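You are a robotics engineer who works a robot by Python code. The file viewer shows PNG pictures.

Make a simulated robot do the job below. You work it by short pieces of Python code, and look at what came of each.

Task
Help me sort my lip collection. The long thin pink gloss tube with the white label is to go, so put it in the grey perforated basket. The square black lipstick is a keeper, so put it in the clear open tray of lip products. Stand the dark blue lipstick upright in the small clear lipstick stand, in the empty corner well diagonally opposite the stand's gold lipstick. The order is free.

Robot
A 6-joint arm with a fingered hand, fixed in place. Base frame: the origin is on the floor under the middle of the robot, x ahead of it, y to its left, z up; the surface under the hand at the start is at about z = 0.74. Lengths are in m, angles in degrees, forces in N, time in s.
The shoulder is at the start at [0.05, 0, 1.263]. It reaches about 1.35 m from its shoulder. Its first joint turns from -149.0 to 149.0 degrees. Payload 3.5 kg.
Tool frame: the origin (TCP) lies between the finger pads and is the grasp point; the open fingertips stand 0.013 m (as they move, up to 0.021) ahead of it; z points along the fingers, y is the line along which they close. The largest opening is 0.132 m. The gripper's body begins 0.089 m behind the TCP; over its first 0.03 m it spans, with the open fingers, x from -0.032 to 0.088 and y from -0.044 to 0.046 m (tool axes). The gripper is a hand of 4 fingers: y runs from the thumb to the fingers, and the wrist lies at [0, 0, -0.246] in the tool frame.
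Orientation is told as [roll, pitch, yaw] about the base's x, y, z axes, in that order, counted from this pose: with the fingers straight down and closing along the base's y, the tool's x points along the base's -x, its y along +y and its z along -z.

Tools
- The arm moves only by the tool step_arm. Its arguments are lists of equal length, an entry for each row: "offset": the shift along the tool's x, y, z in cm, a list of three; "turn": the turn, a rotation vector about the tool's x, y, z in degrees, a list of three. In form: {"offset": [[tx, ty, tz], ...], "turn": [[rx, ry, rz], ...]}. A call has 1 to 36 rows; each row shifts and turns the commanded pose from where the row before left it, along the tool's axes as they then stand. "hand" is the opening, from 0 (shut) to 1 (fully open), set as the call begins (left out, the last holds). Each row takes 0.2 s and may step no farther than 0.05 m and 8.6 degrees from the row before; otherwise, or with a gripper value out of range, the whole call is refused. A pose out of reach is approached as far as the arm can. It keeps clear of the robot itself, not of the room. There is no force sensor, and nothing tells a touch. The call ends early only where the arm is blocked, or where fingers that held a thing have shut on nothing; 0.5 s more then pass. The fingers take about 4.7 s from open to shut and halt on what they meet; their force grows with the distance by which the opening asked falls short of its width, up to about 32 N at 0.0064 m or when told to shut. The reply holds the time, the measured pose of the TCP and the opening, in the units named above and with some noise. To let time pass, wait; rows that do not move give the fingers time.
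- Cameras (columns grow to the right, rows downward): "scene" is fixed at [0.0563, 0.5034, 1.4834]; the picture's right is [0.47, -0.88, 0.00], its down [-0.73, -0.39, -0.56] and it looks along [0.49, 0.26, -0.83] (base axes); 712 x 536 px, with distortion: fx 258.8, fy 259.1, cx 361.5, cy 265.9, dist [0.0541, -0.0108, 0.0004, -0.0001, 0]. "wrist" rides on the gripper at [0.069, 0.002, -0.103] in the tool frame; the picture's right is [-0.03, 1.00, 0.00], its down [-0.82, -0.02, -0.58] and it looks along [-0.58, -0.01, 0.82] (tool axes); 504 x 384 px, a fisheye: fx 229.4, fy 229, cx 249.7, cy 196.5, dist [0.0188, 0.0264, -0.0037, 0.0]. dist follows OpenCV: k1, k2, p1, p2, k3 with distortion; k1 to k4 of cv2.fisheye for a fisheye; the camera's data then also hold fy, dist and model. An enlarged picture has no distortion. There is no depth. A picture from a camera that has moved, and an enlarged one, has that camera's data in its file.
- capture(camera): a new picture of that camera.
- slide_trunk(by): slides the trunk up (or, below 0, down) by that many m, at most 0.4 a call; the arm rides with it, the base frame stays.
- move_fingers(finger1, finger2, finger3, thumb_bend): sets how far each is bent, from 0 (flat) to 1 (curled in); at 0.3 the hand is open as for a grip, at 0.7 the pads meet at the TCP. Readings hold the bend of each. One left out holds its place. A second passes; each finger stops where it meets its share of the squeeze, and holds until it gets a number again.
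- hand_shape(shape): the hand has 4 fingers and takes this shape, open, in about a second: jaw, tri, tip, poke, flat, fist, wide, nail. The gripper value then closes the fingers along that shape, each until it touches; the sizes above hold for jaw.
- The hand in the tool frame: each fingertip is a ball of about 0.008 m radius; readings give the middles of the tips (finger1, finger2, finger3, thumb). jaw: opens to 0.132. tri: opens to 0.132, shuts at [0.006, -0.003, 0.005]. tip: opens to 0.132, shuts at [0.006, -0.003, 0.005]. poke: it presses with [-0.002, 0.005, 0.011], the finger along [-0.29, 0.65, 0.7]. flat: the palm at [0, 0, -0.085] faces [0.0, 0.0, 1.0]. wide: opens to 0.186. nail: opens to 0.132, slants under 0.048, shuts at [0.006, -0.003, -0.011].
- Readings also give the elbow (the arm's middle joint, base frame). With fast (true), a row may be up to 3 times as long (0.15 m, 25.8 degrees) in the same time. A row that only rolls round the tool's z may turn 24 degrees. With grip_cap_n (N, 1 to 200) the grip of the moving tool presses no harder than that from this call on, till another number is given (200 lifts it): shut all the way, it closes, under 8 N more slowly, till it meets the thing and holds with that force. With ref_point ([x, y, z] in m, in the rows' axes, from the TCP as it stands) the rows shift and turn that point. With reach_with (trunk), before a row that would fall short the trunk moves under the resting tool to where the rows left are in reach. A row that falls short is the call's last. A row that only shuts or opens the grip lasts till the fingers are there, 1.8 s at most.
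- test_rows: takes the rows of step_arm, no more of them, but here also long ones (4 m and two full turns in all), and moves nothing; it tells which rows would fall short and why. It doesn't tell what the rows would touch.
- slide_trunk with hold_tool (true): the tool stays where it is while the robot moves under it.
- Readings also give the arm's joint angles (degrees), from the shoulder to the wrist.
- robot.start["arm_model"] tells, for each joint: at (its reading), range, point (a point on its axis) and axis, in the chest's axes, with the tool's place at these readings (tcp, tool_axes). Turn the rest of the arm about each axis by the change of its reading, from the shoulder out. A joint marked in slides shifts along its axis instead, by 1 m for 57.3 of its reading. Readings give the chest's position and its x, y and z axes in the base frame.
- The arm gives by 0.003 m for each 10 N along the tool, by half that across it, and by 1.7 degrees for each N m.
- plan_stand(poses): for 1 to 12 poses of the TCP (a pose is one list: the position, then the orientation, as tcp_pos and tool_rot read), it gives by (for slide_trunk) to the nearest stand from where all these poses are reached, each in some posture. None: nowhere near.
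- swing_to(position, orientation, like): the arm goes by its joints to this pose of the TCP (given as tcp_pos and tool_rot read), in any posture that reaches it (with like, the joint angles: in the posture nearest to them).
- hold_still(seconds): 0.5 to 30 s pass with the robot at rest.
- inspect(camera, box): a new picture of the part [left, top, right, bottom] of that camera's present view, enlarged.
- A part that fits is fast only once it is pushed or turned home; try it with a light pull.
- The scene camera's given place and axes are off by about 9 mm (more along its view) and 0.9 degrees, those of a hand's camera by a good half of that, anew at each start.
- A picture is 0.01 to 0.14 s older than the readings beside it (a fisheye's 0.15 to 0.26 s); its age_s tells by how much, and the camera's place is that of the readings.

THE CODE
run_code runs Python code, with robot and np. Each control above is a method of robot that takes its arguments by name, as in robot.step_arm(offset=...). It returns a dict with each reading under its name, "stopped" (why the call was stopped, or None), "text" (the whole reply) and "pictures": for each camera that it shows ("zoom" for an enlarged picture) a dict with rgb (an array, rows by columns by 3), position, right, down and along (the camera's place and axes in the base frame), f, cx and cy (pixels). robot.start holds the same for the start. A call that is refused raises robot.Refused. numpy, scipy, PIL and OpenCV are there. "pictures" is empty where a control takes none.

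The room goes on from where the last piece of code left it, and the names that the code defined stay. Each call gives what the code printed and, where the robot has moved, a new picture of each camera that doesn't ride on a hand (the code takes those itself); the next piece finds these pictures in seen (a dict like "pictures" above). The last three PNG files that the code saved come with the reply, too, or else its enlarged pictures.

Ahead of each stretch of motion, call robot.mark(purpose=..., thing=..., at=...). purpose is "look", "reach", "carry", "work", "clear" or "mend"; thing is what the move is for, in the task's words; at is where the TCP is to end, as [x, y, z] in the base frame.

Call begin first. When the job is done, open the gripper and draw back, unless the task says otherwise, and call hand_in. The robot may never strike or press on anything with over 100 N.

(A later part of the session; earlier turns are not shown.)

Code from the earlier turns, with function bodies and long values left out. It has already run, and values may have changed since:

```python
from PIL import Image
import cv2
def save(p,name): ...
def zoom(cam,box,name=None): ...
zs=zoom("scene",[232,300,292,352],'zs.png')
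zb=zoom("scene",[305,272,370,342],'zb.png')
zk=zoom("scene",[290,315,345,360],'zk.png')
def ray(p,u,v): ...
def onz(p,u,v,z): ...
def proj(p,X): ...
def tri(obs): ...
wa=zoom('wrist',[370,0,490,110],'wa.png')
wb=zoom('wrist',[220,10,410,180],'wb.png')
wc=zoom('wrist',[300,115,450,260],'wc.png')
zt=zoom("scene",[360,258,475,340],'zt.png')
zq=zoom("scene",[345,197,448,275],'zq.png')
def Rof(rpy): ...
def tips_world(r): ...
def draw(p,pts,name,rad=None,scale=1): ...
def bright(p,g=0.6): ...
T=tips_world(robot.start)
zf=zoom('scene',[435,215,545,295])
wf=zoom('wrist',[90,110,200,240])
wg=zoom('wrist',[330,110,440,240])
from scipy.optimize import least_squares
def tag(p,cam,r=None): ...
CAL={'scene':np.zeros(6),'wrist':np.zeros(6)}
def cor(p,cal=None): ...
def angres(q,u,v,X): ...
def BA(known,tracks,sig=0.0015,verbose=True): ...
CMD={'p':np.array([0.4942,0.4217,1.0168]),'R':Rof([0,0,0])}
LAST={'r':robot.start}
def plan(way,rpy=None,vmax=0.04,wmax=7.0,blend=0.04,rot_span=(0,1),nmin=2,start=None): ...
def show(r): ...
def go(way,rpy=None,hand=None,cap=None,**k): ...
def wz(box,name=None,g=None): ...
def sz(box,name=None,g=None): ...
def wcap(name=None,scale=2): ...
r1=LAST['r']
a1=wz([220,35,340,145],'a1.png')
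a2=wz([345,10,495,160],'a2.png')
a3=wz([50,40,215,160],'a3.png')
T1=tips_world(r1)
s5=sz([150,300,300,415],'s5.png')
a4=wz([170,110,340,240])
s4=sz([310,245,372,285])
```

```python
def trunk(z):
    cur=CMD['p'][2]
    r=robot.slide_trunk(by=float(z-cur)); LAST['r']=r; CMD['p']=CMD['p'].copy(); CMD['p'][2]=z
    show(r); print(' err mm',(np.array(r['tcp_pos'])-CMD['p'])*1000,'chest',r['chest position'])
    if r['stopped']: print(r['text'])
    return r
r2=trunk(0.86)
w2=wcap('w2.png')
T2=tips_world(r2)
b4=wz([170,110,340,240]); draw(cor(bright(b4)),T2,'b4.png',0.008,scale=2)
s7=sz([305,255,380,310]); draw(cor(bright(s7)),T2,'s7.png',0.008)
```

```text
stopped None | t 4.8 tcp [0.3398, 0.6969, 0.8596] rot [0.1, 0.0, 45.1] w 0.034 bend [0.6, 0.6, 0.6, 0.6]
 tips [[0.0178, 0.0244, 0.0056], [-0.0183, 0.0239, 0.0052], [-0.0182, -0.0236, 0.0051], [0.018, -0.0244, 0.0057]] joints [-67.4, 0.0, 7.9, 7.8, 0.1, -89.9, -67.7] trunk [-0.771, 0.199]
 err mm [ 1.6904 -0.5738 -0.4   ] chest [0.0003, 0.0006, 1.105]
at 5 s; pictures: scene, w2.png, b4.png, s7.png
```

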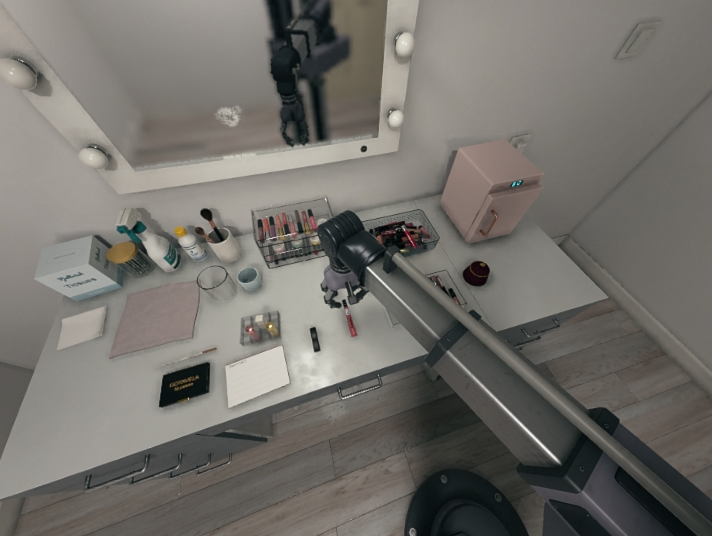

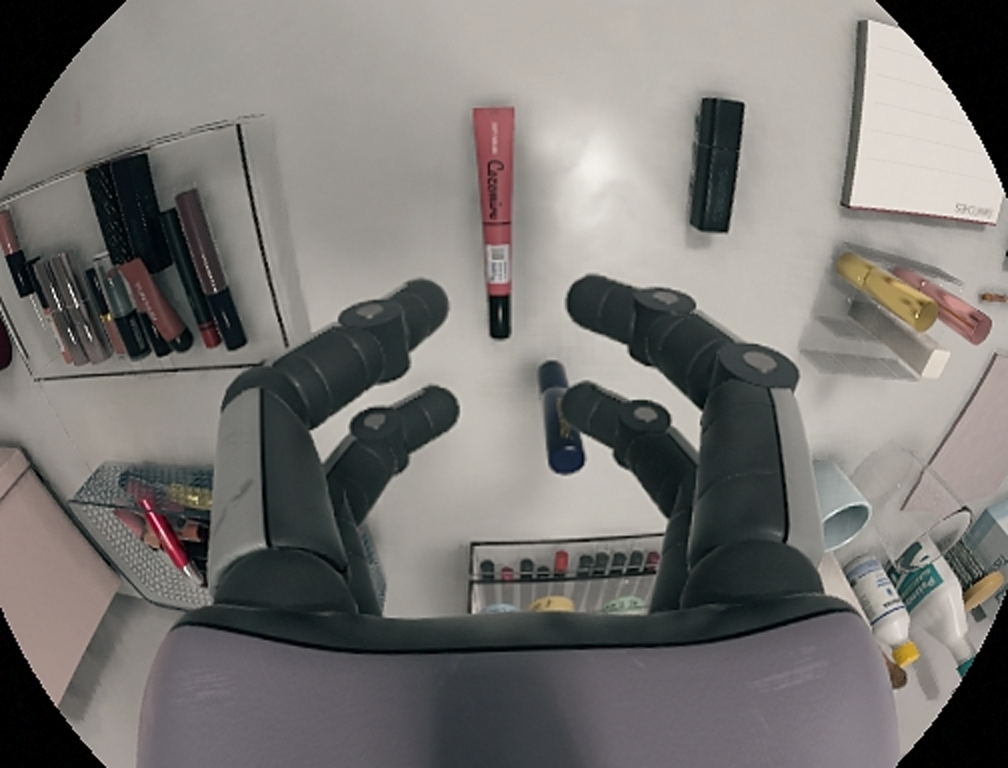

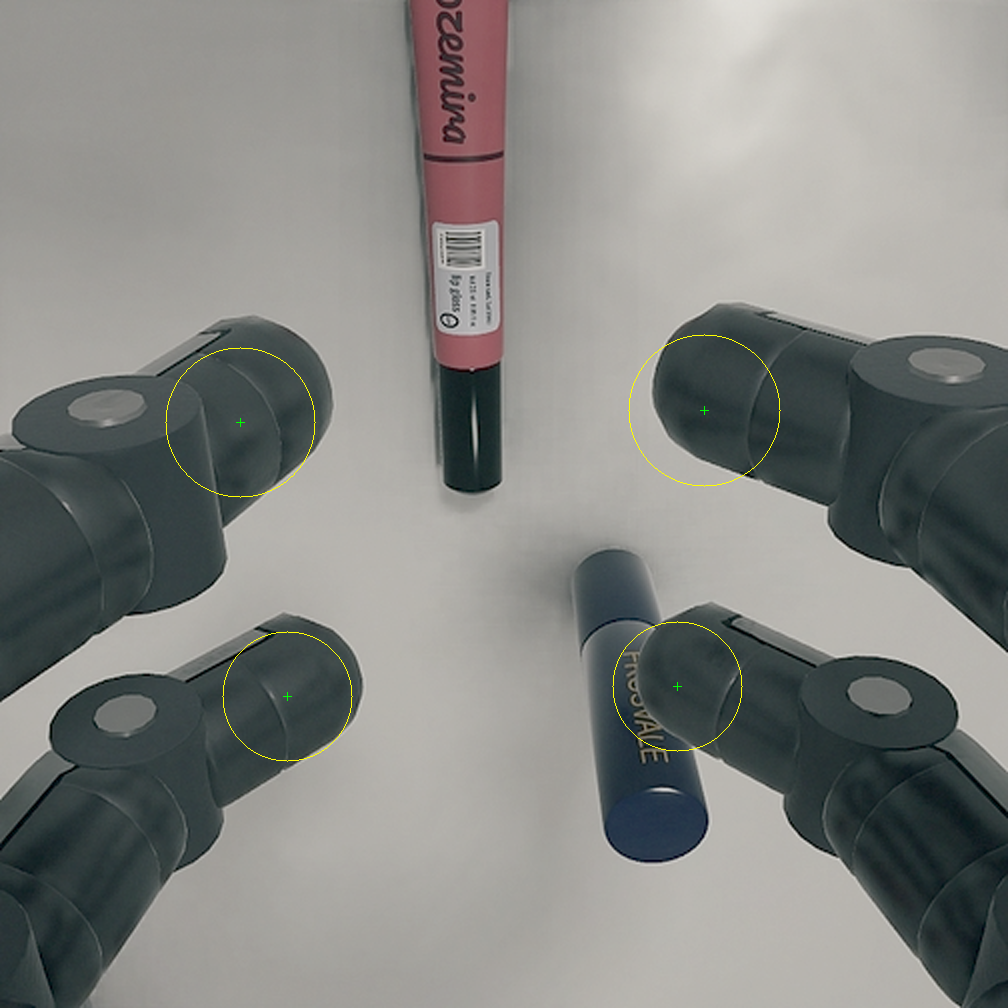

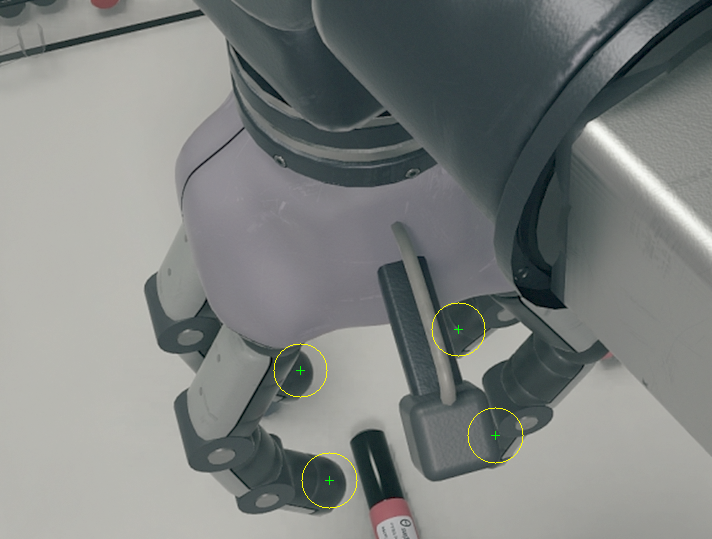

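```python
def big(p,name,s=2,g=0.8): Image.fromarray(cv2.resize(bright(p,g)['rgb'],None,fx=s,fy=s,interpolation=cv2.INTER_CUBIC)).save(name)
b1=wz([225,40,380,180]); big(b1,'b1.png')
b2=wz([395,95,500,195]); big(b2,'b2.png')
b3=wz([20,55,160,195]); big(b3,'b3.png')
```

```text
at 5 s; pictures: b1.png, b2.png, b3.png
```

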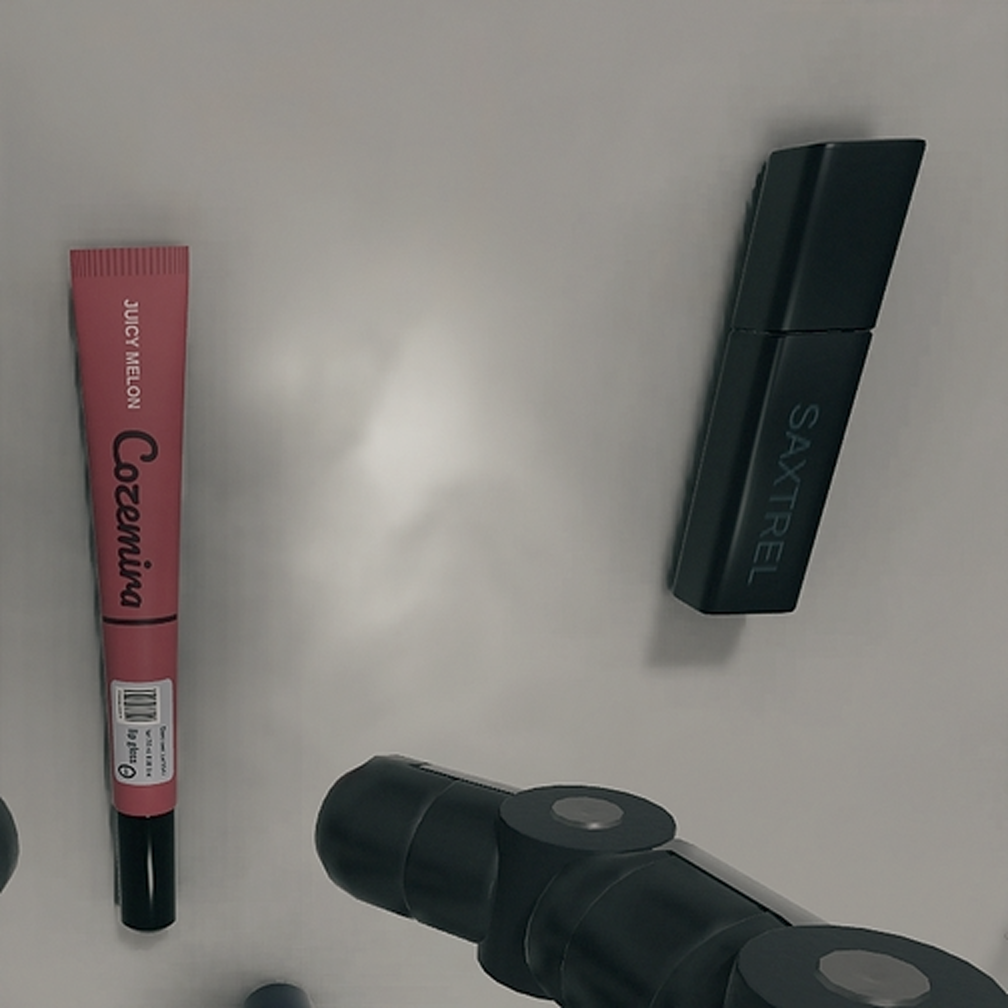

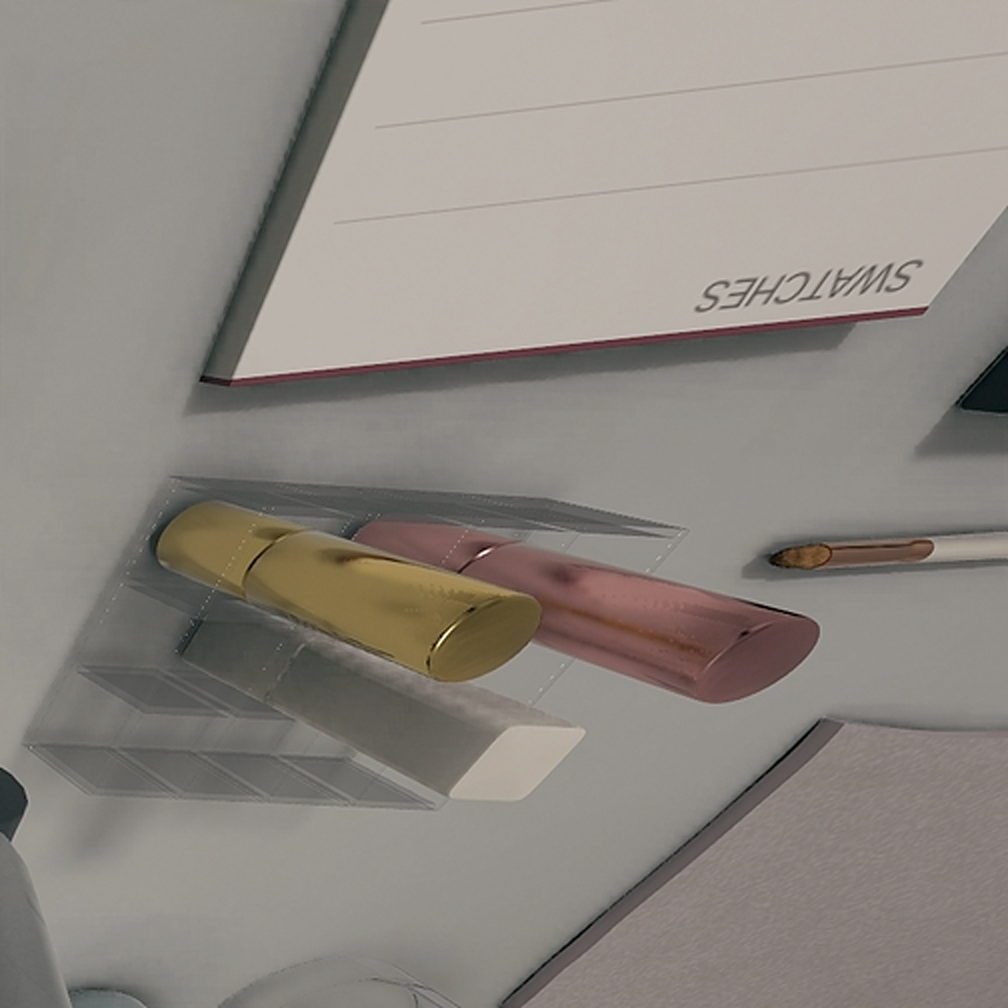

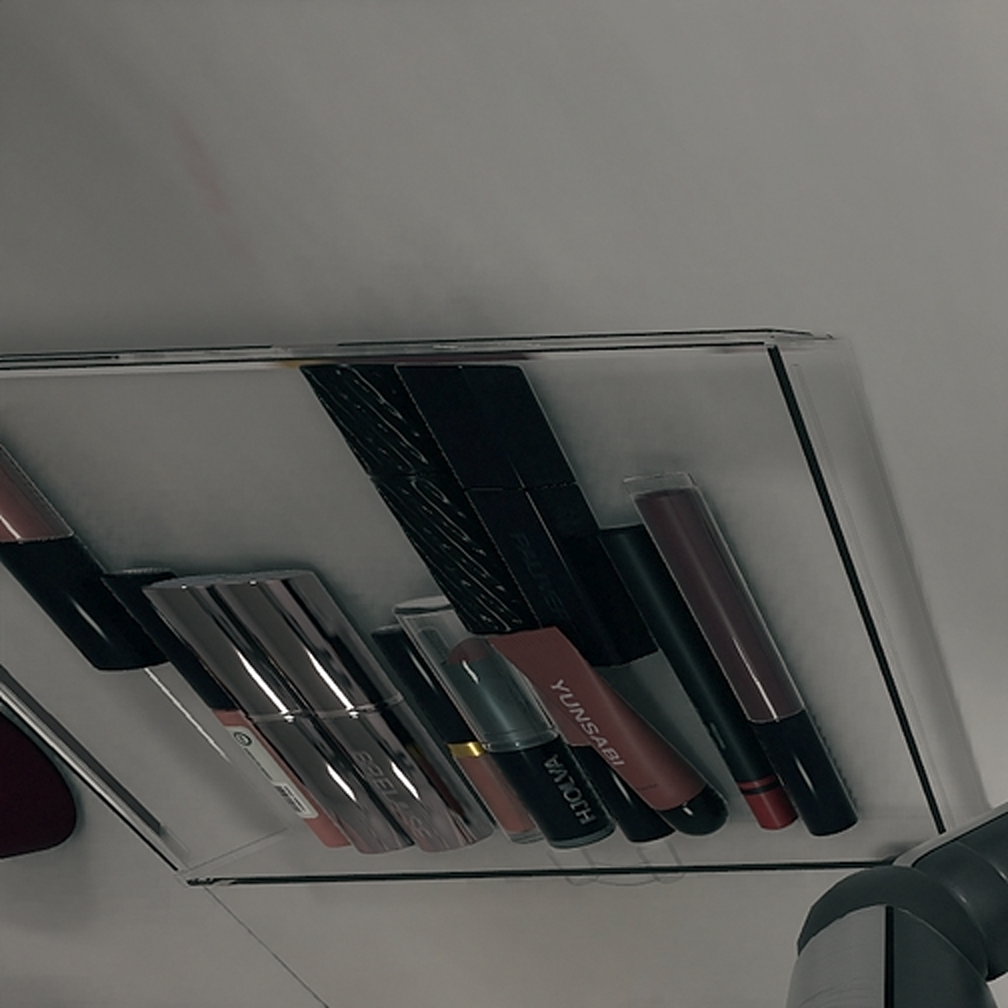

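```python
def h(p,u,v): return (p,u/2-.25,v/2-.25)
tracks={
 't1':[(zt,207,430),(wb,276,119),(a3,404,211),h(b3,771,338)],
 't2':[(zt,114,199),(wb,365,273),(a3,442,388)],
 't3':[(zt,535,87),(wb,132,476),(a3,178,395),h(b3,187,880)],
 't4':[(zt,659,296),(wb,36,387),(a3,77,221)],
 'g1':[(zb,463,502),(wa,157,201),(a1,138.5,138),h(b1,189,247)],
 'g2':[(zb,511,489),(wa,132,229),(a1,91.5,140),h(b1,70,251)],
 'y1':[(zb,574,108),(wb,402,273),(a3,485,409)],'y2':[(zb,593,155),(wb,389,250),(a3,480,386)],
 'k1':[(zk,261,161),(wa,370,93),(a1,389,288),h(b1,795,611)],
 'k2':[(zk,314,427),(a1,418,98),h(b1,925,141)],
 'n1':[(s5,614,214),(a2,112,396),h(b2,231,382)],
 'n2':[(s5,353,305),(a2,231,384),h(b2,927,311)],
 'n3':[(s5,653,394),(a2,134,282)],'n4':[(s5,371,502),(a2,281,263)],
 'cl':[(s5,203,179),(a2,243,465),h(b2,822,719)],
 'gold':[(zs,425,261),h(b2,487,637)],'rose':[(zs,217,295),h(b2,760,658)],
 'sNL':[(zs,128,442),h(b2,688,529)],'sNRb':[(zs,550,399),h(b2,175,477)],'sFRb':[(zs,538,149),h(b2,24,745)],'sNLb':[(zs,168,478),h(b2,552,498)],'sFL':[(zs,140,177),h(b2,440,809)],
 'blue':[(zb,300,85),(wa,331,332),h(b4,656,824)],
 'bar':[(zb,437,318),(a1,119,330),h(b1,142,705),h(b4,464,249)],
}
def BA2(known,tracks,ksig=0.003,verbose=True):
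    names=list(tracks)
    pics=[];idx={}
    for n in names:
        for p,u,v in tracks[n]:
            if id(p) not in idx and p['cam']=='wrist': idx[id(p)]=len(pics);pics.append(p)
    X0=[tri([(cor(p),u,v) for p,u,v in tracks[n]])[0] for n in names]
    o=12+3*len(names)
    def f(x,split=False):
        cal={'scene':x[:6],'wrist':x[6:12]}
        res=[x[:3]/[.006,.006,.009],x[3:6]/np.radians(.7),x[6:9]/[.004,.004,.006],x[9:12]/np.radians(.45)]
        res.append((x[o:].reshape(-1,6)/[.0004,.0004,.0005,.0012,.0012,.0012]).ravel())
        cache={}
        def C(p):
            if id(p) not in cache:
                c=dict(cal)
                if id(p) in idx: c['wrist']=cal['wrist']+x[o+6*idx[id(p)]:o+6*idx[id(p)]+6]
                cache[id(p)]=cor(p,c)
            return cache[id(p)]
        out={}
        for j,(p,(u,v),X,s) in enumerate(known):
            q=C(p); d=np.linalg.norm(X-q['position'])
            res.append(angres(q,u,v,X)*d/ksig); out[j]=res[-1]*ksig*1000
        for i,n in enumerate(names):
            rr=[(proj(C(p),x[12+3*i:15+3*i])[0]-[u,v])/(1.0 if p['cam']=='wrist' else 1.5) for p,u,v in tracks[n]]
            res+=rr; out[n]=np.concatenate(rr)
        return out if split else np.concatenate(res)
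    s=least_squares(f,np.concatenate([CAL['scene'],CAL['wrist']]+X0+[np.zeros(6*len(pics))]),loss='soft_l1',f_scale=2,x_scale=0.01,max_nfev=30)
    CAL['scene']=s.x[:6];CAL['wrist']=s.x[6:12]
    sd=np.sqrt(np.diag(np.linalg.inv(s.jac.T@s.jac)))
    out=f(s.x,True); P={n:s.x[12+3*i:15+3*i] for i,n in enumerate(names)}
    if verbose:
        for k in CAL: print(k,CAL[k][:3]*1000,np.degrees(CAL[k][3:]))
        print('sd wrist',sd[6:9]*1000,np.degrees(sd[9:12]))
        for j in range(len(known)): print(j,np.round(out[j],1))
        for i,n in enumerate(names): print(n,P[n],np.round(sd[12+3*i:15+3*i]*1000,1),np.round(out[n],1))
    return P
known=[(zf,(100,263),T[0],2),(zf,(553,439),T[3],2),(wf,(243,208),T[3],4),(wf,(306,374),T[2],4),(wg,(155,196),T[0],4),(wg,(103,357),T[1],4),
 (b4,(127,196),T2[3],1),(b4,(365,190),T2[0],1),(b4,(148,340),T2[2],1),(b4,(353,335),T2[1],1),(s7,(318,482),T2[0],1)]
PT=BA2(known,tracks)
```

```text
scene [-1.3811 -2.141  13.1187] [ 0.9461  0.4392 -0.3829]
wrist [ -2.2422   6.2772 -11.2052] [0.9979 0.0553 0.2049]
sd wrist [0.9573 1.0675 2.2604] [0.1564 0.1726 0.1358]
0 [-0.5  1. ]
1 [-0.8  0.5]
2 [-0.9  0.5]
3 [0.4 2.1]
4 [-0.9 -0.5]
5 [-1.7  1.3]
6 [ 0.3 -1.9]
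7 [ 1.6 -1.9]
8 [ 0.1 -1. ]
9 [ 2.3 -1. ]
10 [0.7 0.6]
t1 [0.3621 0.5565 0.7733] [1.3 1.  2.9] [ 0.1 -0.1 -0.1 -0.2  0.  -0.2  0.   0.2]
t2 [0.4497 0.6466 0.7744] [1.8 1.4 3.2] [-0.5  1.3  1.1  1.8 -0.6 -0.8]
t3 [0.6148 0.4813 0.7759] [2.3 1.5 3.1] [ 0.3  0.5  0.7  0.2 -0.6 -0.3  0.3  0.3]
t4 [0.5258 0.3923 0.776 ] [2.1 1.3 3.5] [ 0.  -0.3  0.1  0.3  0.2 -0.6]
g1 [0.2813 0.6489 0.7495] [1.1 1.1 2.9] [-0.4  0.5 -0.  -0.4 -0.3 -0.  -0.2  0.3]
g2 [0.2947 0.6355 0.7492] [1.1 1.1 2.9] [ 0.3 -0.4 -0.4 -0.3 -0.1 -0.5  0.3  0.4]
y1 [0.4504 0.6899 0.7501] [1.8 1.6 3.2] [ 0.1  0.1 -0.3 -0.7 -0.1  1.2]
y2 [0.4346 0.6728 0.7503] [1.7 1.5 3.2] [ 0.3 -0.4 -0.5 -0.7  0.5  0.4]
k1 [0.2448 0.7642 0.7609] [1.2 1.5 2.9] [ 0.1 -0.3  0.2  0.6  0.3 -0.   0.1 -0.6]
k2 [0.1984 0.7181 0.7602] [1.1 1.3 2.8] [ 0.2 -0.   0.4  0.2 -0.2 -0.1]
n1 [0.1724 0.8071 0.7536] [1.4 1.9 3.1] [-0.2  0.2 -1.2 -0.1  0.2  0.1]
n2 [0.0623 0.9034 0.7541] [1.8 2.3 3. ] [ 0.3  0.3  0.4 -0.5 -0.   0.4]
n3 [0.1039 0.7286 0.7505] [1.3 1.6 3.6] [-0.2 -0.1 -0.3 -0.2]
n4 [-0.0069  0.8254  0.7506] [1.9 2.1 3.5] [0.2 0.2 0.2 0.3]
cl [0.0748 1.0431 0.7423] [2.2 3.4 3.3] [ 0.1  0.1  0.2  0.7 -0.  -0.2]
gold [0.1879 0.8428 0.8185] [1.4 1.8 2.6] [0.1 0.2 0.  0.2]
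rose [0.1556 0.881  0.8222] [1.5 2.  2.6] [0.  0.1 0.  0.1]
sNL [0.1208 0.9021 0.773 ] [1.6 2.2 2.9] [0.  0.1 0.  0.1]
sNRb [0.1862 0.8234 0.748 ] [1.3 1.8 3.1] [-0.3 -0.6 -0.2 -0.8]
sFRb [0.2442 0.8734 0.7458] [1.5 2.3 3.3] [-0.  -0.1  0.  -0.1]
sNLb [0.1207 0.9013 0.7454] [1.6 2.2 3.1] [-0.1 -0.2 -0.  -0.2]
sFL [0.1787 0.9513 0.773 ] [1.7 2.5 3. ] [ 0.   0.2 -0.   0.2]
blue [0.3724 0.7686 0.8205] [1.5 1.6 2.7] [-0.2  0.2 -0.3 -0.3 -0.1  0.3]
bar [0.3376 0.6915 0.7589] [1.4 1.3 3.8] [-0.3 -0.3 -0.   0.2 -0.3 -0.1  0.1 -0.3]
at 5 s; pictures: none, as the robot has not moved
```

```python
from scipy.ndimage import map_coordinates, gaussian_filter
def edges(p,c,r,a0,a1,n=9,dr=12):
    g=gaussian_filter(p['rgb'].astype(float).mean(2),0.8); out=[]
    for a in np.radians(np.linspace(a0,a1,n)):
        t=np.arange(r-dr,r+dr,0.25); x=c[0]+t*np.cos(a); y=c[1]+t*np.sin(a)
        v=map_coordinates(g,[y,x],order=3); d=np.gradient(v); i=np.argmax(d)
        out.append((x[i],y[i]))
    return out
SIL=[(wf,(243,208),48,-40,40,T[3]),(wf,(306,374),40,-60,15,T[2]),(wg,(155,196),45,150,240,T[0]),(wg,(103,357),37,170,230,T[1]),
(b4,(127,196),39,-50,50,T2[3]),(b4,(366,190),40,120,225,T2[0]),(b4,(148,341),33,-50,55,T2[2]),
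(zf,(102,263),23,20,100,T[0]),(zf,(552,439),24,100,200,T[3]),(s7,(318,482),27,-90,30,T2[0])]
tiles=[];E=[]
for p,c,r,a0,a1,X in SIL:
    e=edges(p,c,r,a0,a1,dr=7); E.append(e)
    k=200/(2.0*r)*.8; M=np.array([[k,0,200-k*c[0]],[0,k,200-k*c[1]]])
    im=cv2.warpAffine(bright(p,.55)['rgb'],M,(400,400),flags=cv2.INTER_CUBIC)
    for x,y in e: cv2.circle(im,(int(round(k*(x-c[0])+200)),int(round(k*(y-c[1])+200))),2,(255,0,0),-1)
    q=cor(p); d=X-q['position']; D=np.linalg.norm(d); d/=D; a=np.cross(d,[0,0,1.]);a/=np.linalg.norm(a);b=np.cross(d,a)
    ring=proj(q,[X+0.008*(a*np.cos(t)+b*np.sin(t)) for t in np.linspace(0,2*np.pi,50)])
    cv2.polylines(im,[np.round(k*(ring-c)+200).astype(np.int32)],True,(255,255,0),1)
    tiles.append(im)
tiles+= [np.zeros_like(tiles[0])]*2
Image.fromarray(np.vstack([np.hstack(tiles[i*4:i*4+4]) for i in range(3)])).save('sil.png')
```

```text
at 5 s; pictures: sil.png
```

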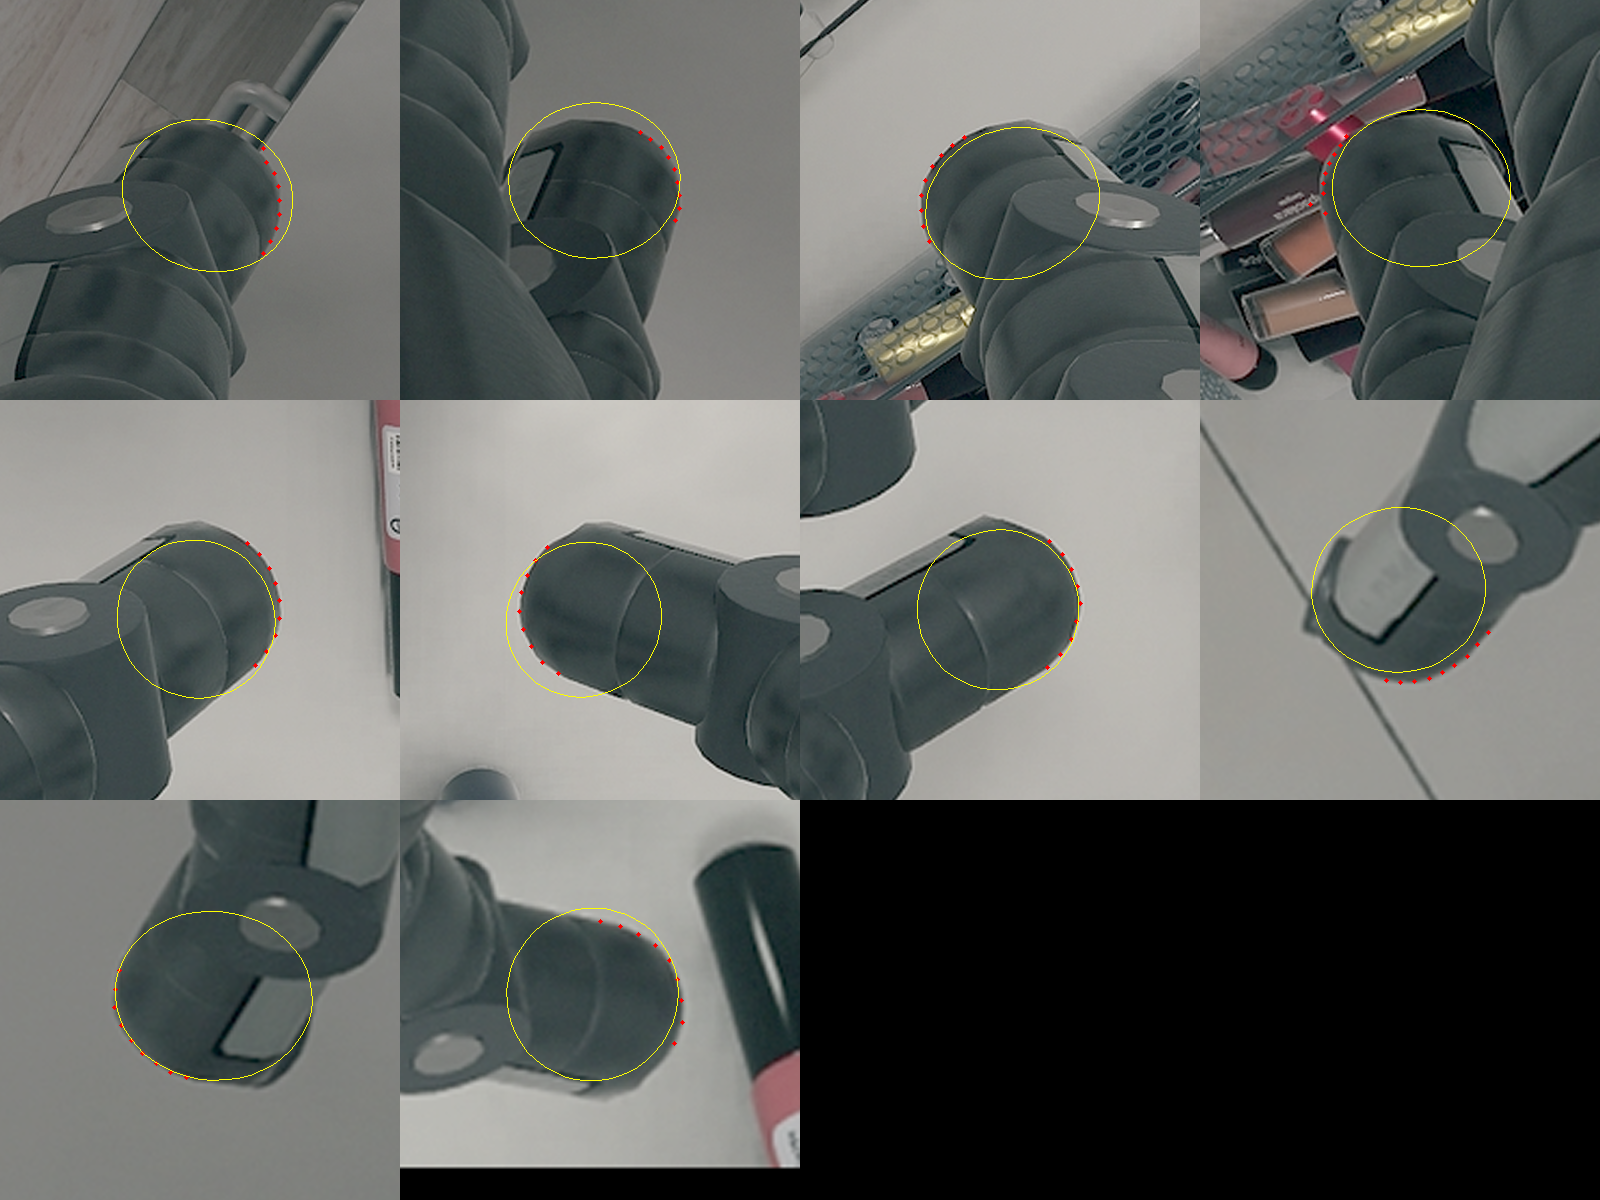

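```python
ZT=0.7425
def oz(p,u,v,z,two=False):
    if two: u,v=u/2-.25,v/2-.25
    return onz(cor(p),u,v,z)
def totool(X,r=None):
    r=r or LAST['r']; return (np.array(X)-np.array(r['tcp_pos']))@Rof(r['tool_rot'])
for a,b in [((70,251),(189,247)),((90,470),(183,470)),((103,620),(178,619)),((114,800),(176,800)),((122,920),(175,920))]:
    A,B=oz(b1,*a,.749,1),oz(b1,*b,.749,1); print((A+B)/2,totool((A+B)/2)*1000,np.linalg.norm(A-B)*1000)
# basket rim
for z in (0.79,0.80):
    print([oz(zq,*q,z) for q in [(62,180),(525,80),(660,297),(160,418)]])
print(tri([(cor(zq),70,184),(cor(wc),434,250)]),tri([(cor(zq),165,411),(cor(wc),368,113)]))
```

```text
[0.2877 0.6422 0.749 ] [ 75.5174  -1.923  110.5968] 19.12170234936975
[0.3101 0.6647 0.749 ] [ 43.74    -1.866  110.5969] 16.3851534064939
[0.328  0.6825 0.749 ] [ 18.5033  -1.9671 110.5967] 14.144177062067243
[0.3533 0.7076 0.749 ] [-17.1298  -2.1733 110.5964] 12.775686925529037
[0.3728 0.7271 0.749 ] [-44.7202  -2.2226 110.5963] 11.63886154439043
[array([0.6431, 0.8395, 0.79  ]), array([0.8313, 0.6519, 0.79  ]), array([0.7153, 0.5369, 0.79  ]), array([0.5287, 0.7232, 0.79  ])]
[array([0.6347, 0.8347, 0.8   ]), array([0.8201, 0.6499, 0.8   ]), array([0.7057, 0.5365, 0.8   ]), array([0.5219, 0.7201, 0.8   ])]
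(array([0.6364, 0.8311, 0.7967]), [0.0004, 0.0004]) (array([0.526 , 0.7198, 0.8045]), [0.0022, 0.0022])
at 5 s; pictures: none, as the robot has not moved
```

```python
r3=trunk(0.7568)
w3=wcap('w3.png')
c1=wz([185,100,325,240]); big(c1,'c1.png',g=.6)
s8=sz([315,280,385,340],'s8.png',.7)
```

```text
stopped None | t 6.5 tcp [0.3395, 0.6968, 0.7569] rot [0.1, 0.0, 45.1] w 0.034 bend [0.6, 0.6, 0.6, 0.6]
 tips [[0.0178, 0.0244, 0.0056], [-0.0183, 0.0239, 0.0052], [-0.0182, -0.0236, 0.0051], [0.018, -0.0244, 0.0057]] joints [-67.4, 0.0, 7.9, 7.8, 0.1, -89.9, -67.7] trunk [-0.668, 0.302]
 err mm [ 1.3904 -0.6738  0.1   ] chest [0.0007, 0.0002, 1.0033]
at 7 s; pictures: scene, w3.png, c1.png, s8.png
```

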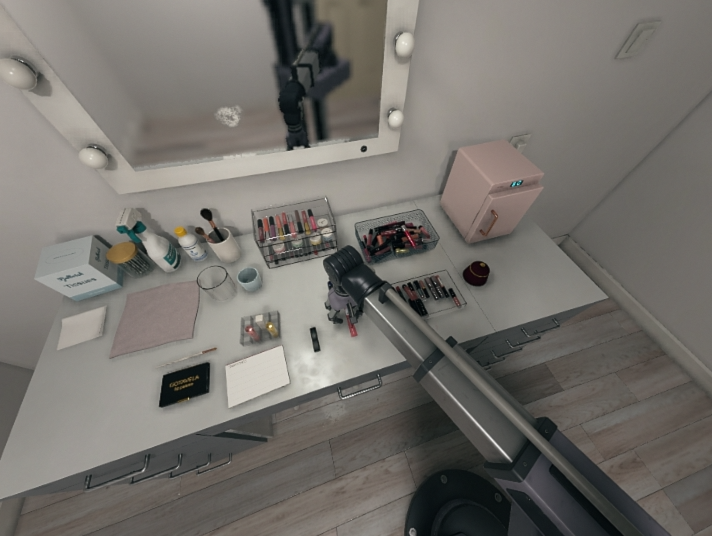

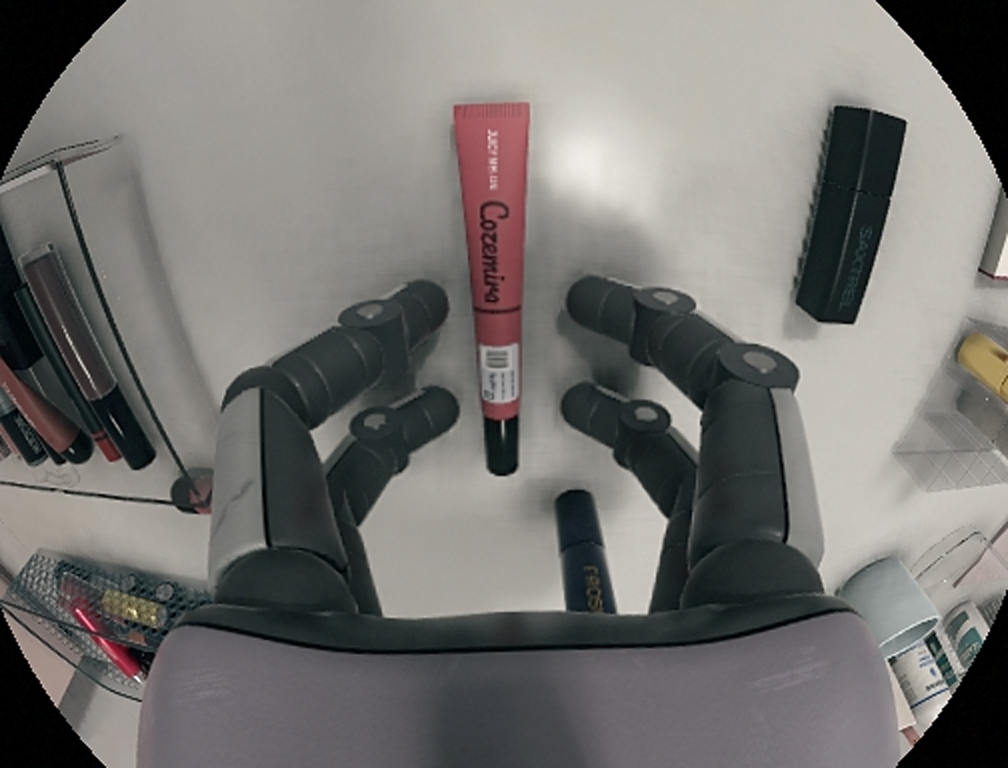

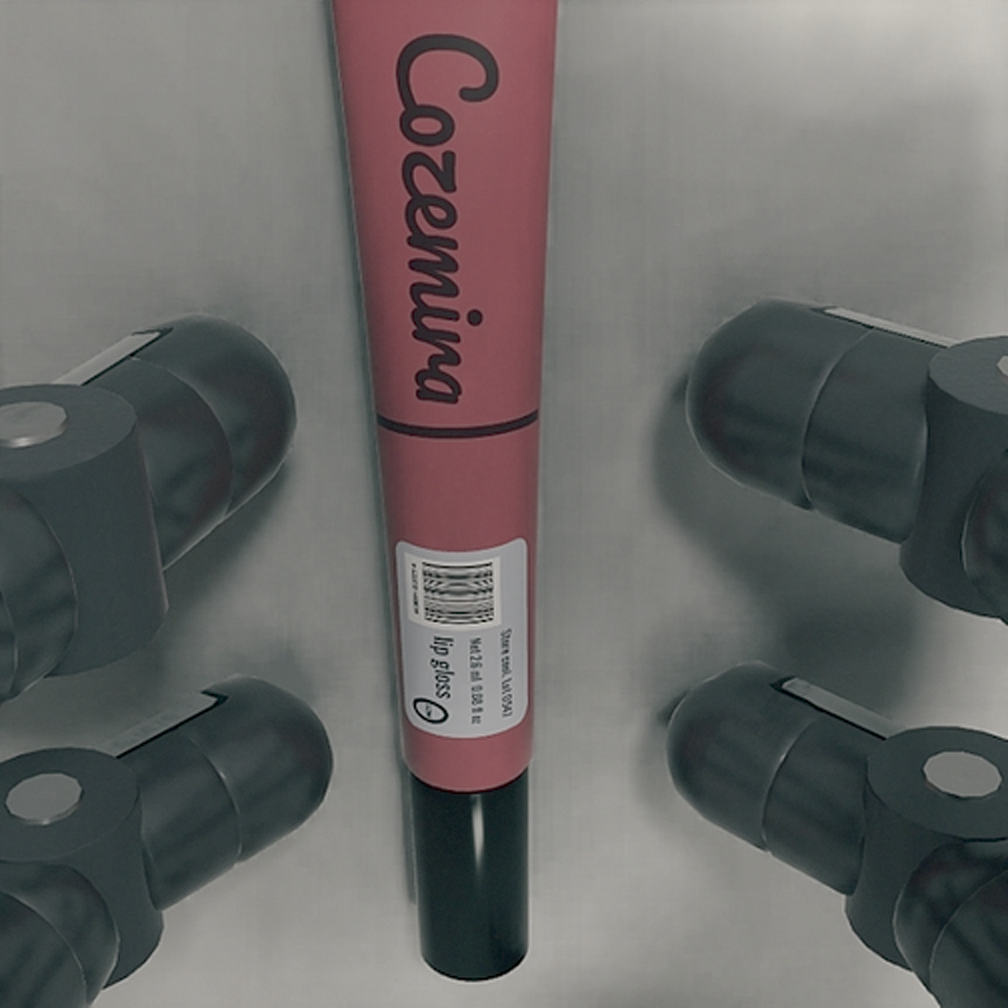

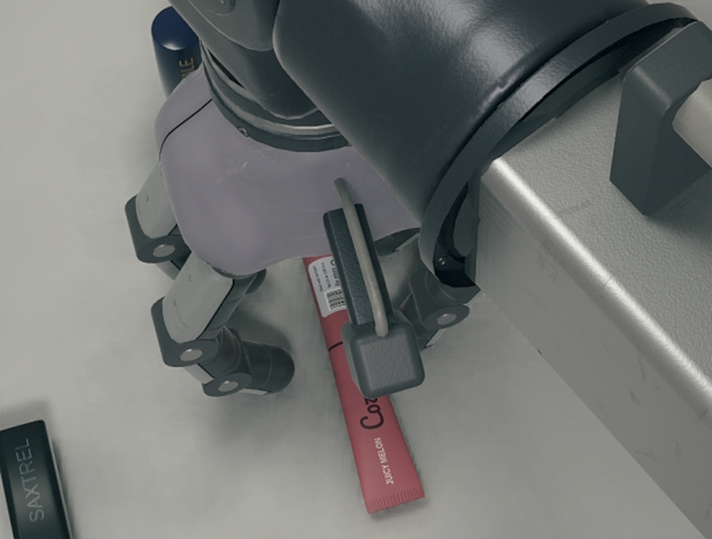

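```python
c2=wz([380,40,470,175]); c3=wz([255,225,325,310])
def grip(hand,cap=None,n=1):
    a=dict(offset=[[0,0,0]]*n,turn=[[0,0,0]]*n,hand=hand)
    if cap: a['grip_cap_n']=cap
    r=robot.step_arm(**a); LAST['r']=r; show(r)
    if r['stopped']: print(r['text'])
    return r
r=grip(0,cap=7)
print(r['text'])
c4=wz([185,100,325,240]); big(c4,'c4.png',g=.6)
```

```text
stopped None | t 8.4 tcp [0.3395, 0.6967, 0.757] rot [0.1, 0.0, 45.1] w 0.0079 bend [0.66, 0.68, 0.68, 0.69]
 tips [[0.0185, 0.015, 0.0039], [-0.0175, 0.0117, 0.0054], [-0.0185, -0.012, 0.005], [0.0179, -0.0101, 0.0049]] joints [-67.4, 0.0, 7.9, 7.8, 0.1, -90.0, -67.7] trunk [-0.668, 0.302]
clock: 8.4
tcp_pos: [0.3395, 0.6967, 0.757]
tool_rot: [0.1, 0.0, 45.1]
grip_width: 0.0079
shape: jaw
bend: [0.66, 0.68, 0.68, 0.69]
fingertips: [[0.0185, 0.015, 0.0039], [-0.0175, 0.0117, 0.0054], [-0.0185, -0.012, 0.005], [0.0179, -0.0101, 0.0049]]
joint angles: [-67.4, 0.0, 7.9, 7.8, 0.1, -90.0, -67.7]
elbow: [0.2989, 0.6031, 1.0022]
joints allow a turn about the tool's z of: [240.0, -100.0]
trunk travel left (down, up): [-0.668, 0.302]
chest position: [0.0007, 0.0001, 1.0034]
chest axes: [[1.0, 0.0, 0.0], [0.0, 1.0, 0.0001], [0.0, -0.0001, 1.0]]
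at 8 s; pictures: scene, c4.png
```

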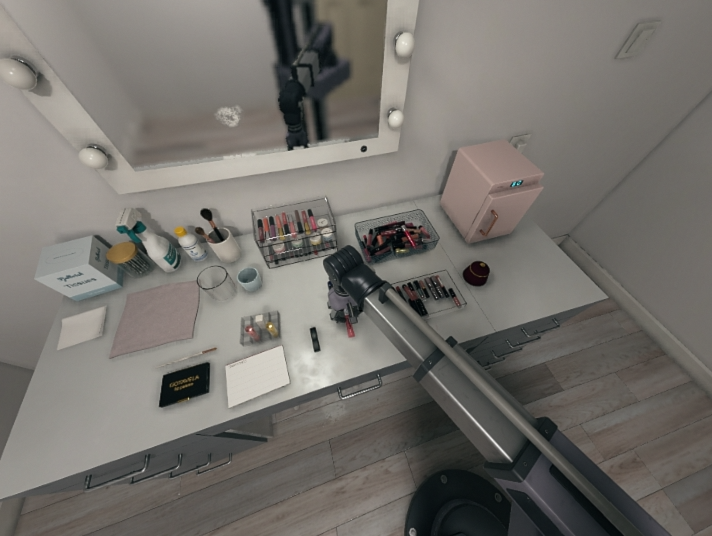

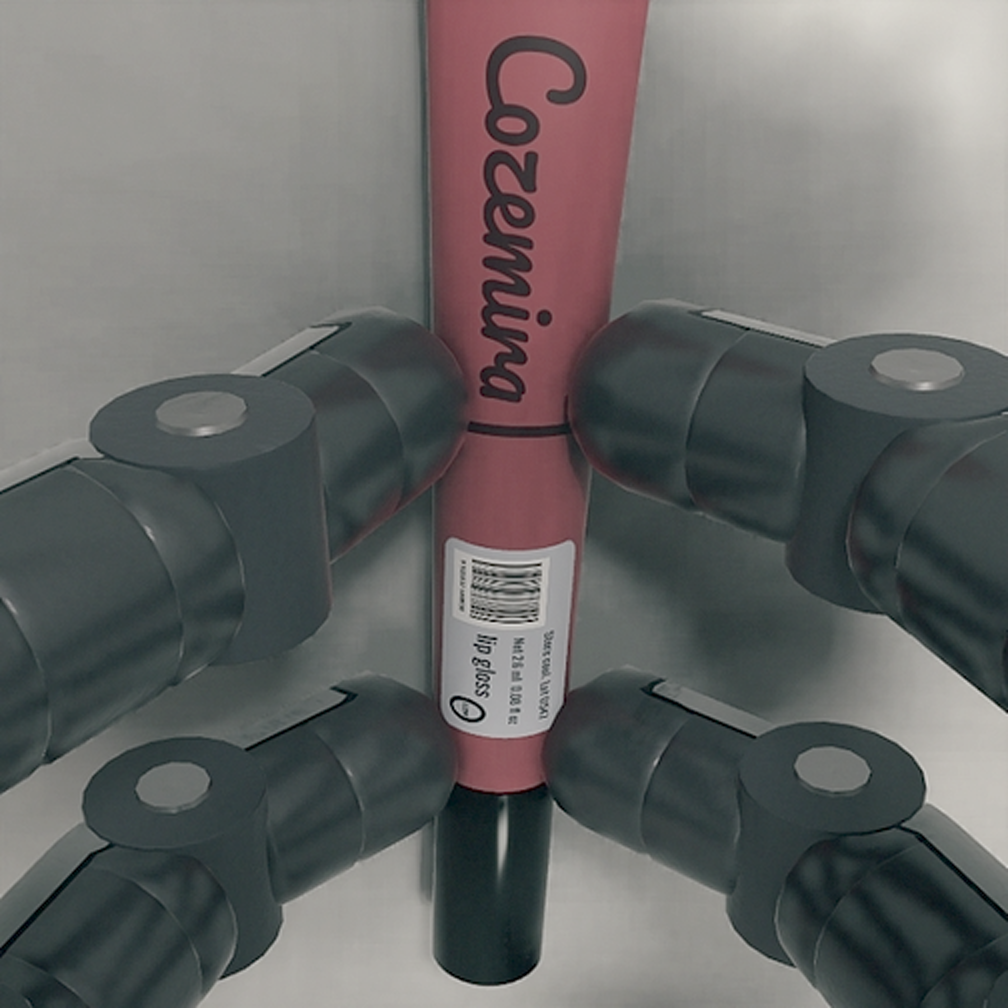

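```python
def fitcone(p,e):
    q=cor(p); D=np.array([ray(q,*x)[1] for x in e])
    n=np.linalg.lstsq(D,np.ones(len(D)),rcond=None)[0]; c=1/np.linalg.norm(n)
    return n*c, np.sqrt(1-c*c)
res=[]
for c,r_,a0,a1 in [((101,202),47,-60,55),((391,196),48,115,225),((127,380),40,-55,55),((372,371),39,115,190)]:
    e=edges(c1,c,r_,a0,a1,n=25,dr=5); d,s_=fitcone(c1,e); dt=d@c1['Rt']
    print(dt/dt[2],'dist for r=8',0.008/s_,'z',0.008/s_*dt[2]); res.append(dt/dt[2])
print('z from x spacing',0.036/(res[0][0]-res[2][0]),0.036/(res[1][0]-res[3][0]),'from y',0.049/(res[1][1]-res[0][1]),0.049/(res[3][1]-res[2][1]))
print('cam in tool',(cor(c1)['position']-c1['tcp'])@c1['Rt'])
cp=[]
for uv in [(106,407),(125,712),(946,365),(879,693)]:
    dt=ray(cor(b4),uv[0]/2-.25,uv[1]/2-.25)[1]@b4['Rt']; cp.append(dt/dt[2])
print(cp,0.036/(cp[0][0]-cp[1][0]),0.036/(cp[2][0]-cp[3][0]))
print('bar',tri([(cor(p),u,v) for p,u,v in [(zb,437,318),h(c1,458,592),h(b4,464,249)]]))
for z in (0.749,0.745):
    A,B=oz(c1,378,415,z,1),oz(c1,539,411,z,1); print(z,np.linalg.norm(A-B),totool((A+B)/2))
big(c2,'c2.png'); big(c3,'c3.png')
```

```text
[-0.4254 -0.1903  1.    ] dist for r=8 0.14177505454759814 z 0.12850604994828524
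[-0.4265  0.2115  1.    ] dist for r=8 0.1416368019258975 z 0.1278859017517833
[-0.7338 -0.1888  1.    ] dist for r=8 0.15871783172113055 z 0.12650601242782744
[-0.7347  0.2135  1.    ] dist for r=8 0.15737806949509048 z 0.12499435076476662
z from x spacing 0.11673907539952234 0.11681469193425711 from y 0.12196349549194727 0.12181299987215925
cam in tool [ 0.0725 -0.0002 -0.1153]
[array([-0.4323, -0.3244,  1.    ]), array([-0.7644, -0.3699,  1.    ]), array([-0.416 ,  0.3959,  1.    ]), array([-0.7645,  0.3936,  1.    ])] 0.10838629618712327 0.10330337138758074
bar (array([0.3389, 0.6926, 0.7535]), [0.0006, 0.0005, 0.0001])
0.749 0.014035665597470076 [ 0.0191 -0.0016  0.008 ]
0.745 0.014491491889719986 [ 0.0174 -0.0016  0.012 ]
at 8 s; pictures: c2.png, c3.png
```

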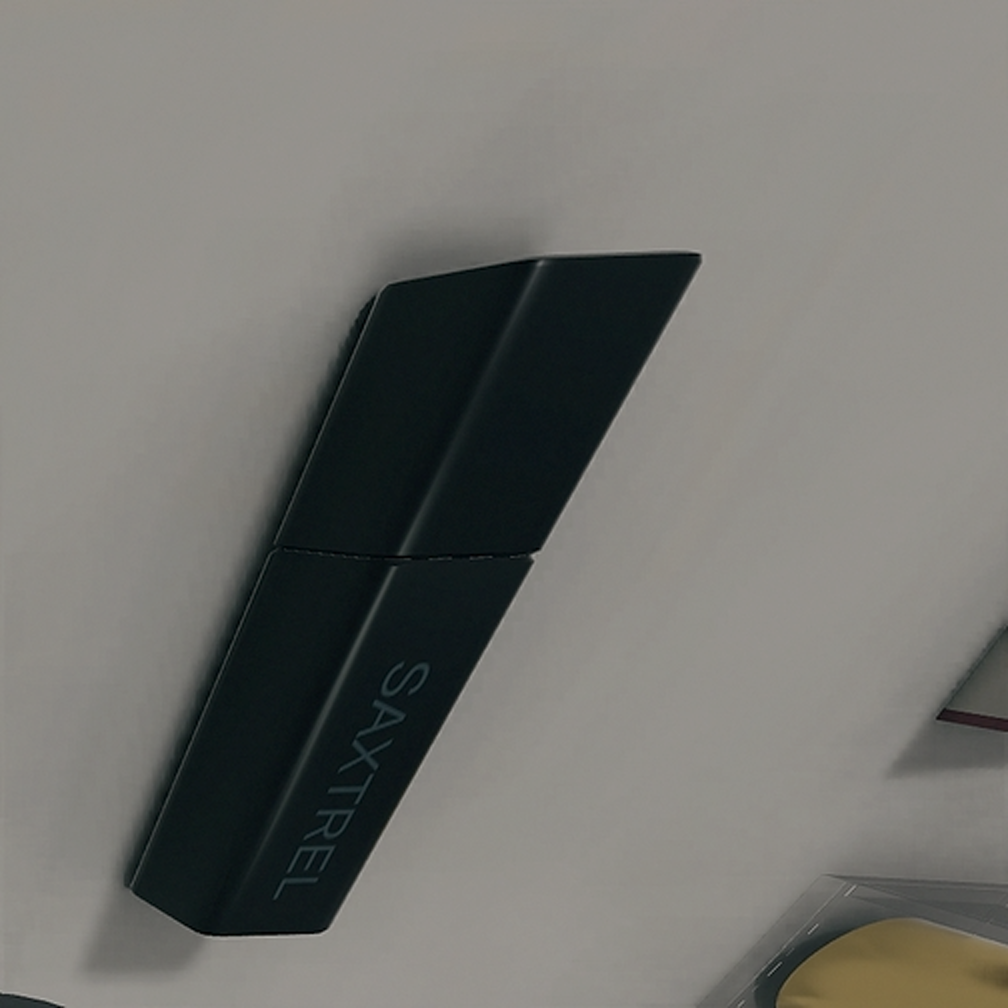

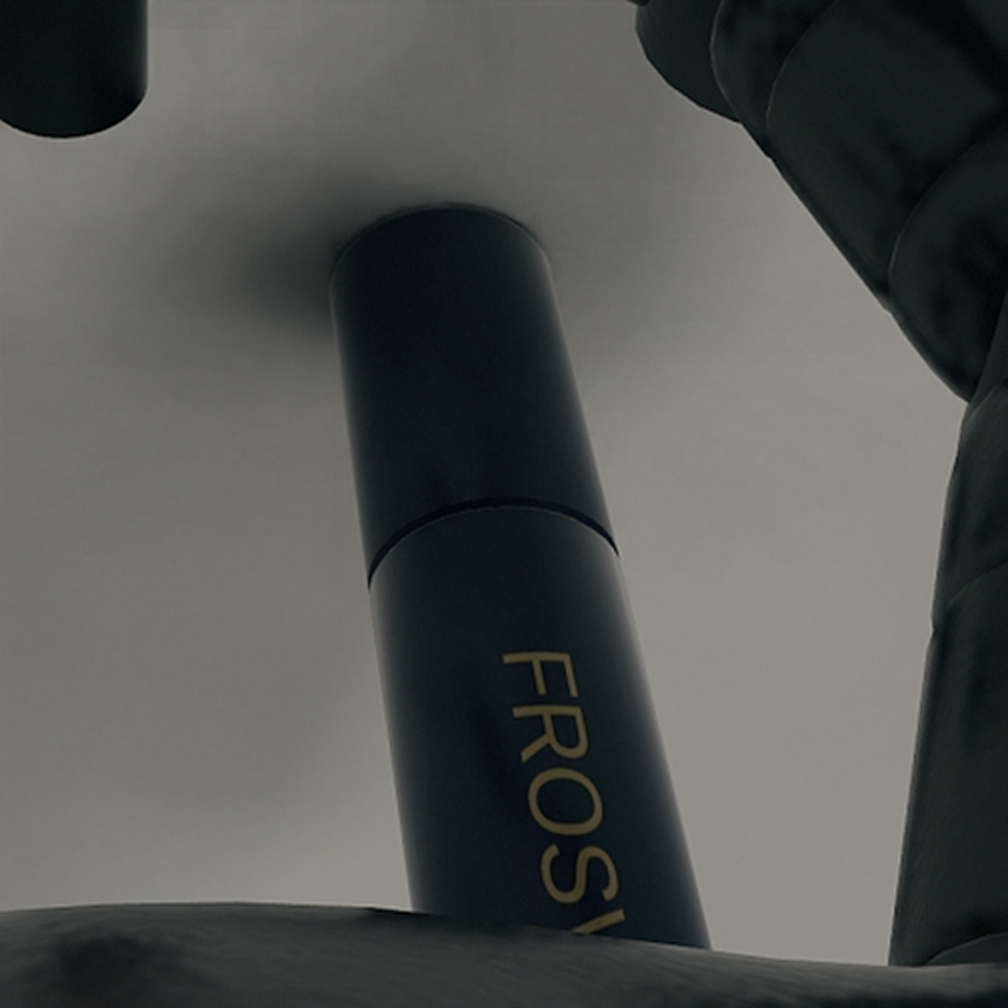

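```python
robot.mark(purpose="mend",thing="long thin pink gloss tube with the white label",at=[0.3395,0.6967,0.7525])
r=grip(0.16)
r=trunk(0.7525)
c5=wz([185,100,325,240]); big(c5,'c5.png',g=.6)
robot.mark(purpose="reach",thing="long thin pink gloss tube with the white label",at=[0.3395,0.6967,0.7525])
r=grip(0,cap=7)
c6=wz([185,100,325,240]); big(c6,'c6.png',g=.6)
```

```text
stopped None | t 9.8 tcp [0.3395, 0.6968, 0.7569] rot [0.1, 0.0, 45.1] w 0.0209 bend [0.64, 0.64, 0.64, 0.64]
 tips [[0.0172, 0.0195, 0.0055], [-0.0186, 0.0174, 0.0057], [-0.0181, -0.0186, 0.0058], [0.0177, -0.0188, 0.0073]] joints [-67.4, 0.0, 7.9, 7.8, 0.1, -89.9, -67.7] trunk [-0.668, 0.302]
stopped None | t 10.4 tcp [0.3401, 0.6966, 0.7535] rot [0.0, 0.0, 45.1] w 0.0231 bend [0.64, 0.64, 0.64, 0.63]
 tips [[0.0172, 0.0195, 0.0055], [-0.0186, 0.0174, 0.0057], [-0.0181, -0.0186, 0.0058], [0.018, -0.0188, 0.0052]] joints [-67.4, 0.0, 8.0, 7.8, 0.0, -90.1, -67.7] trunk [-0.663, 0.307]
 err mm [ 1.9904 -0.8738  1.    ] chest [-0.0001, -0.0021, 0.998]
stopped None | t 12.1 tcp [0.3398, 0.6948, 0.7536] rot [-0.4, 0.1, 45.2] w 0.014 bend [0.67, 0.68, 0.68, 0.66]
 tips [[0.0178, 0.0134, 0.0047], [-0.0182, 0.0134, 0.0043], [-0.0176, -0.0118, 0.0036], [0.0185, -0.0138, 0.0048]] joints [-67.4, 0.0, 8.0, 7.8, -0.4, -90.4, -67.8] trunk [-0.663, 0.307]
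at 12 s; pictures: scene, c5.png, c6.png
```

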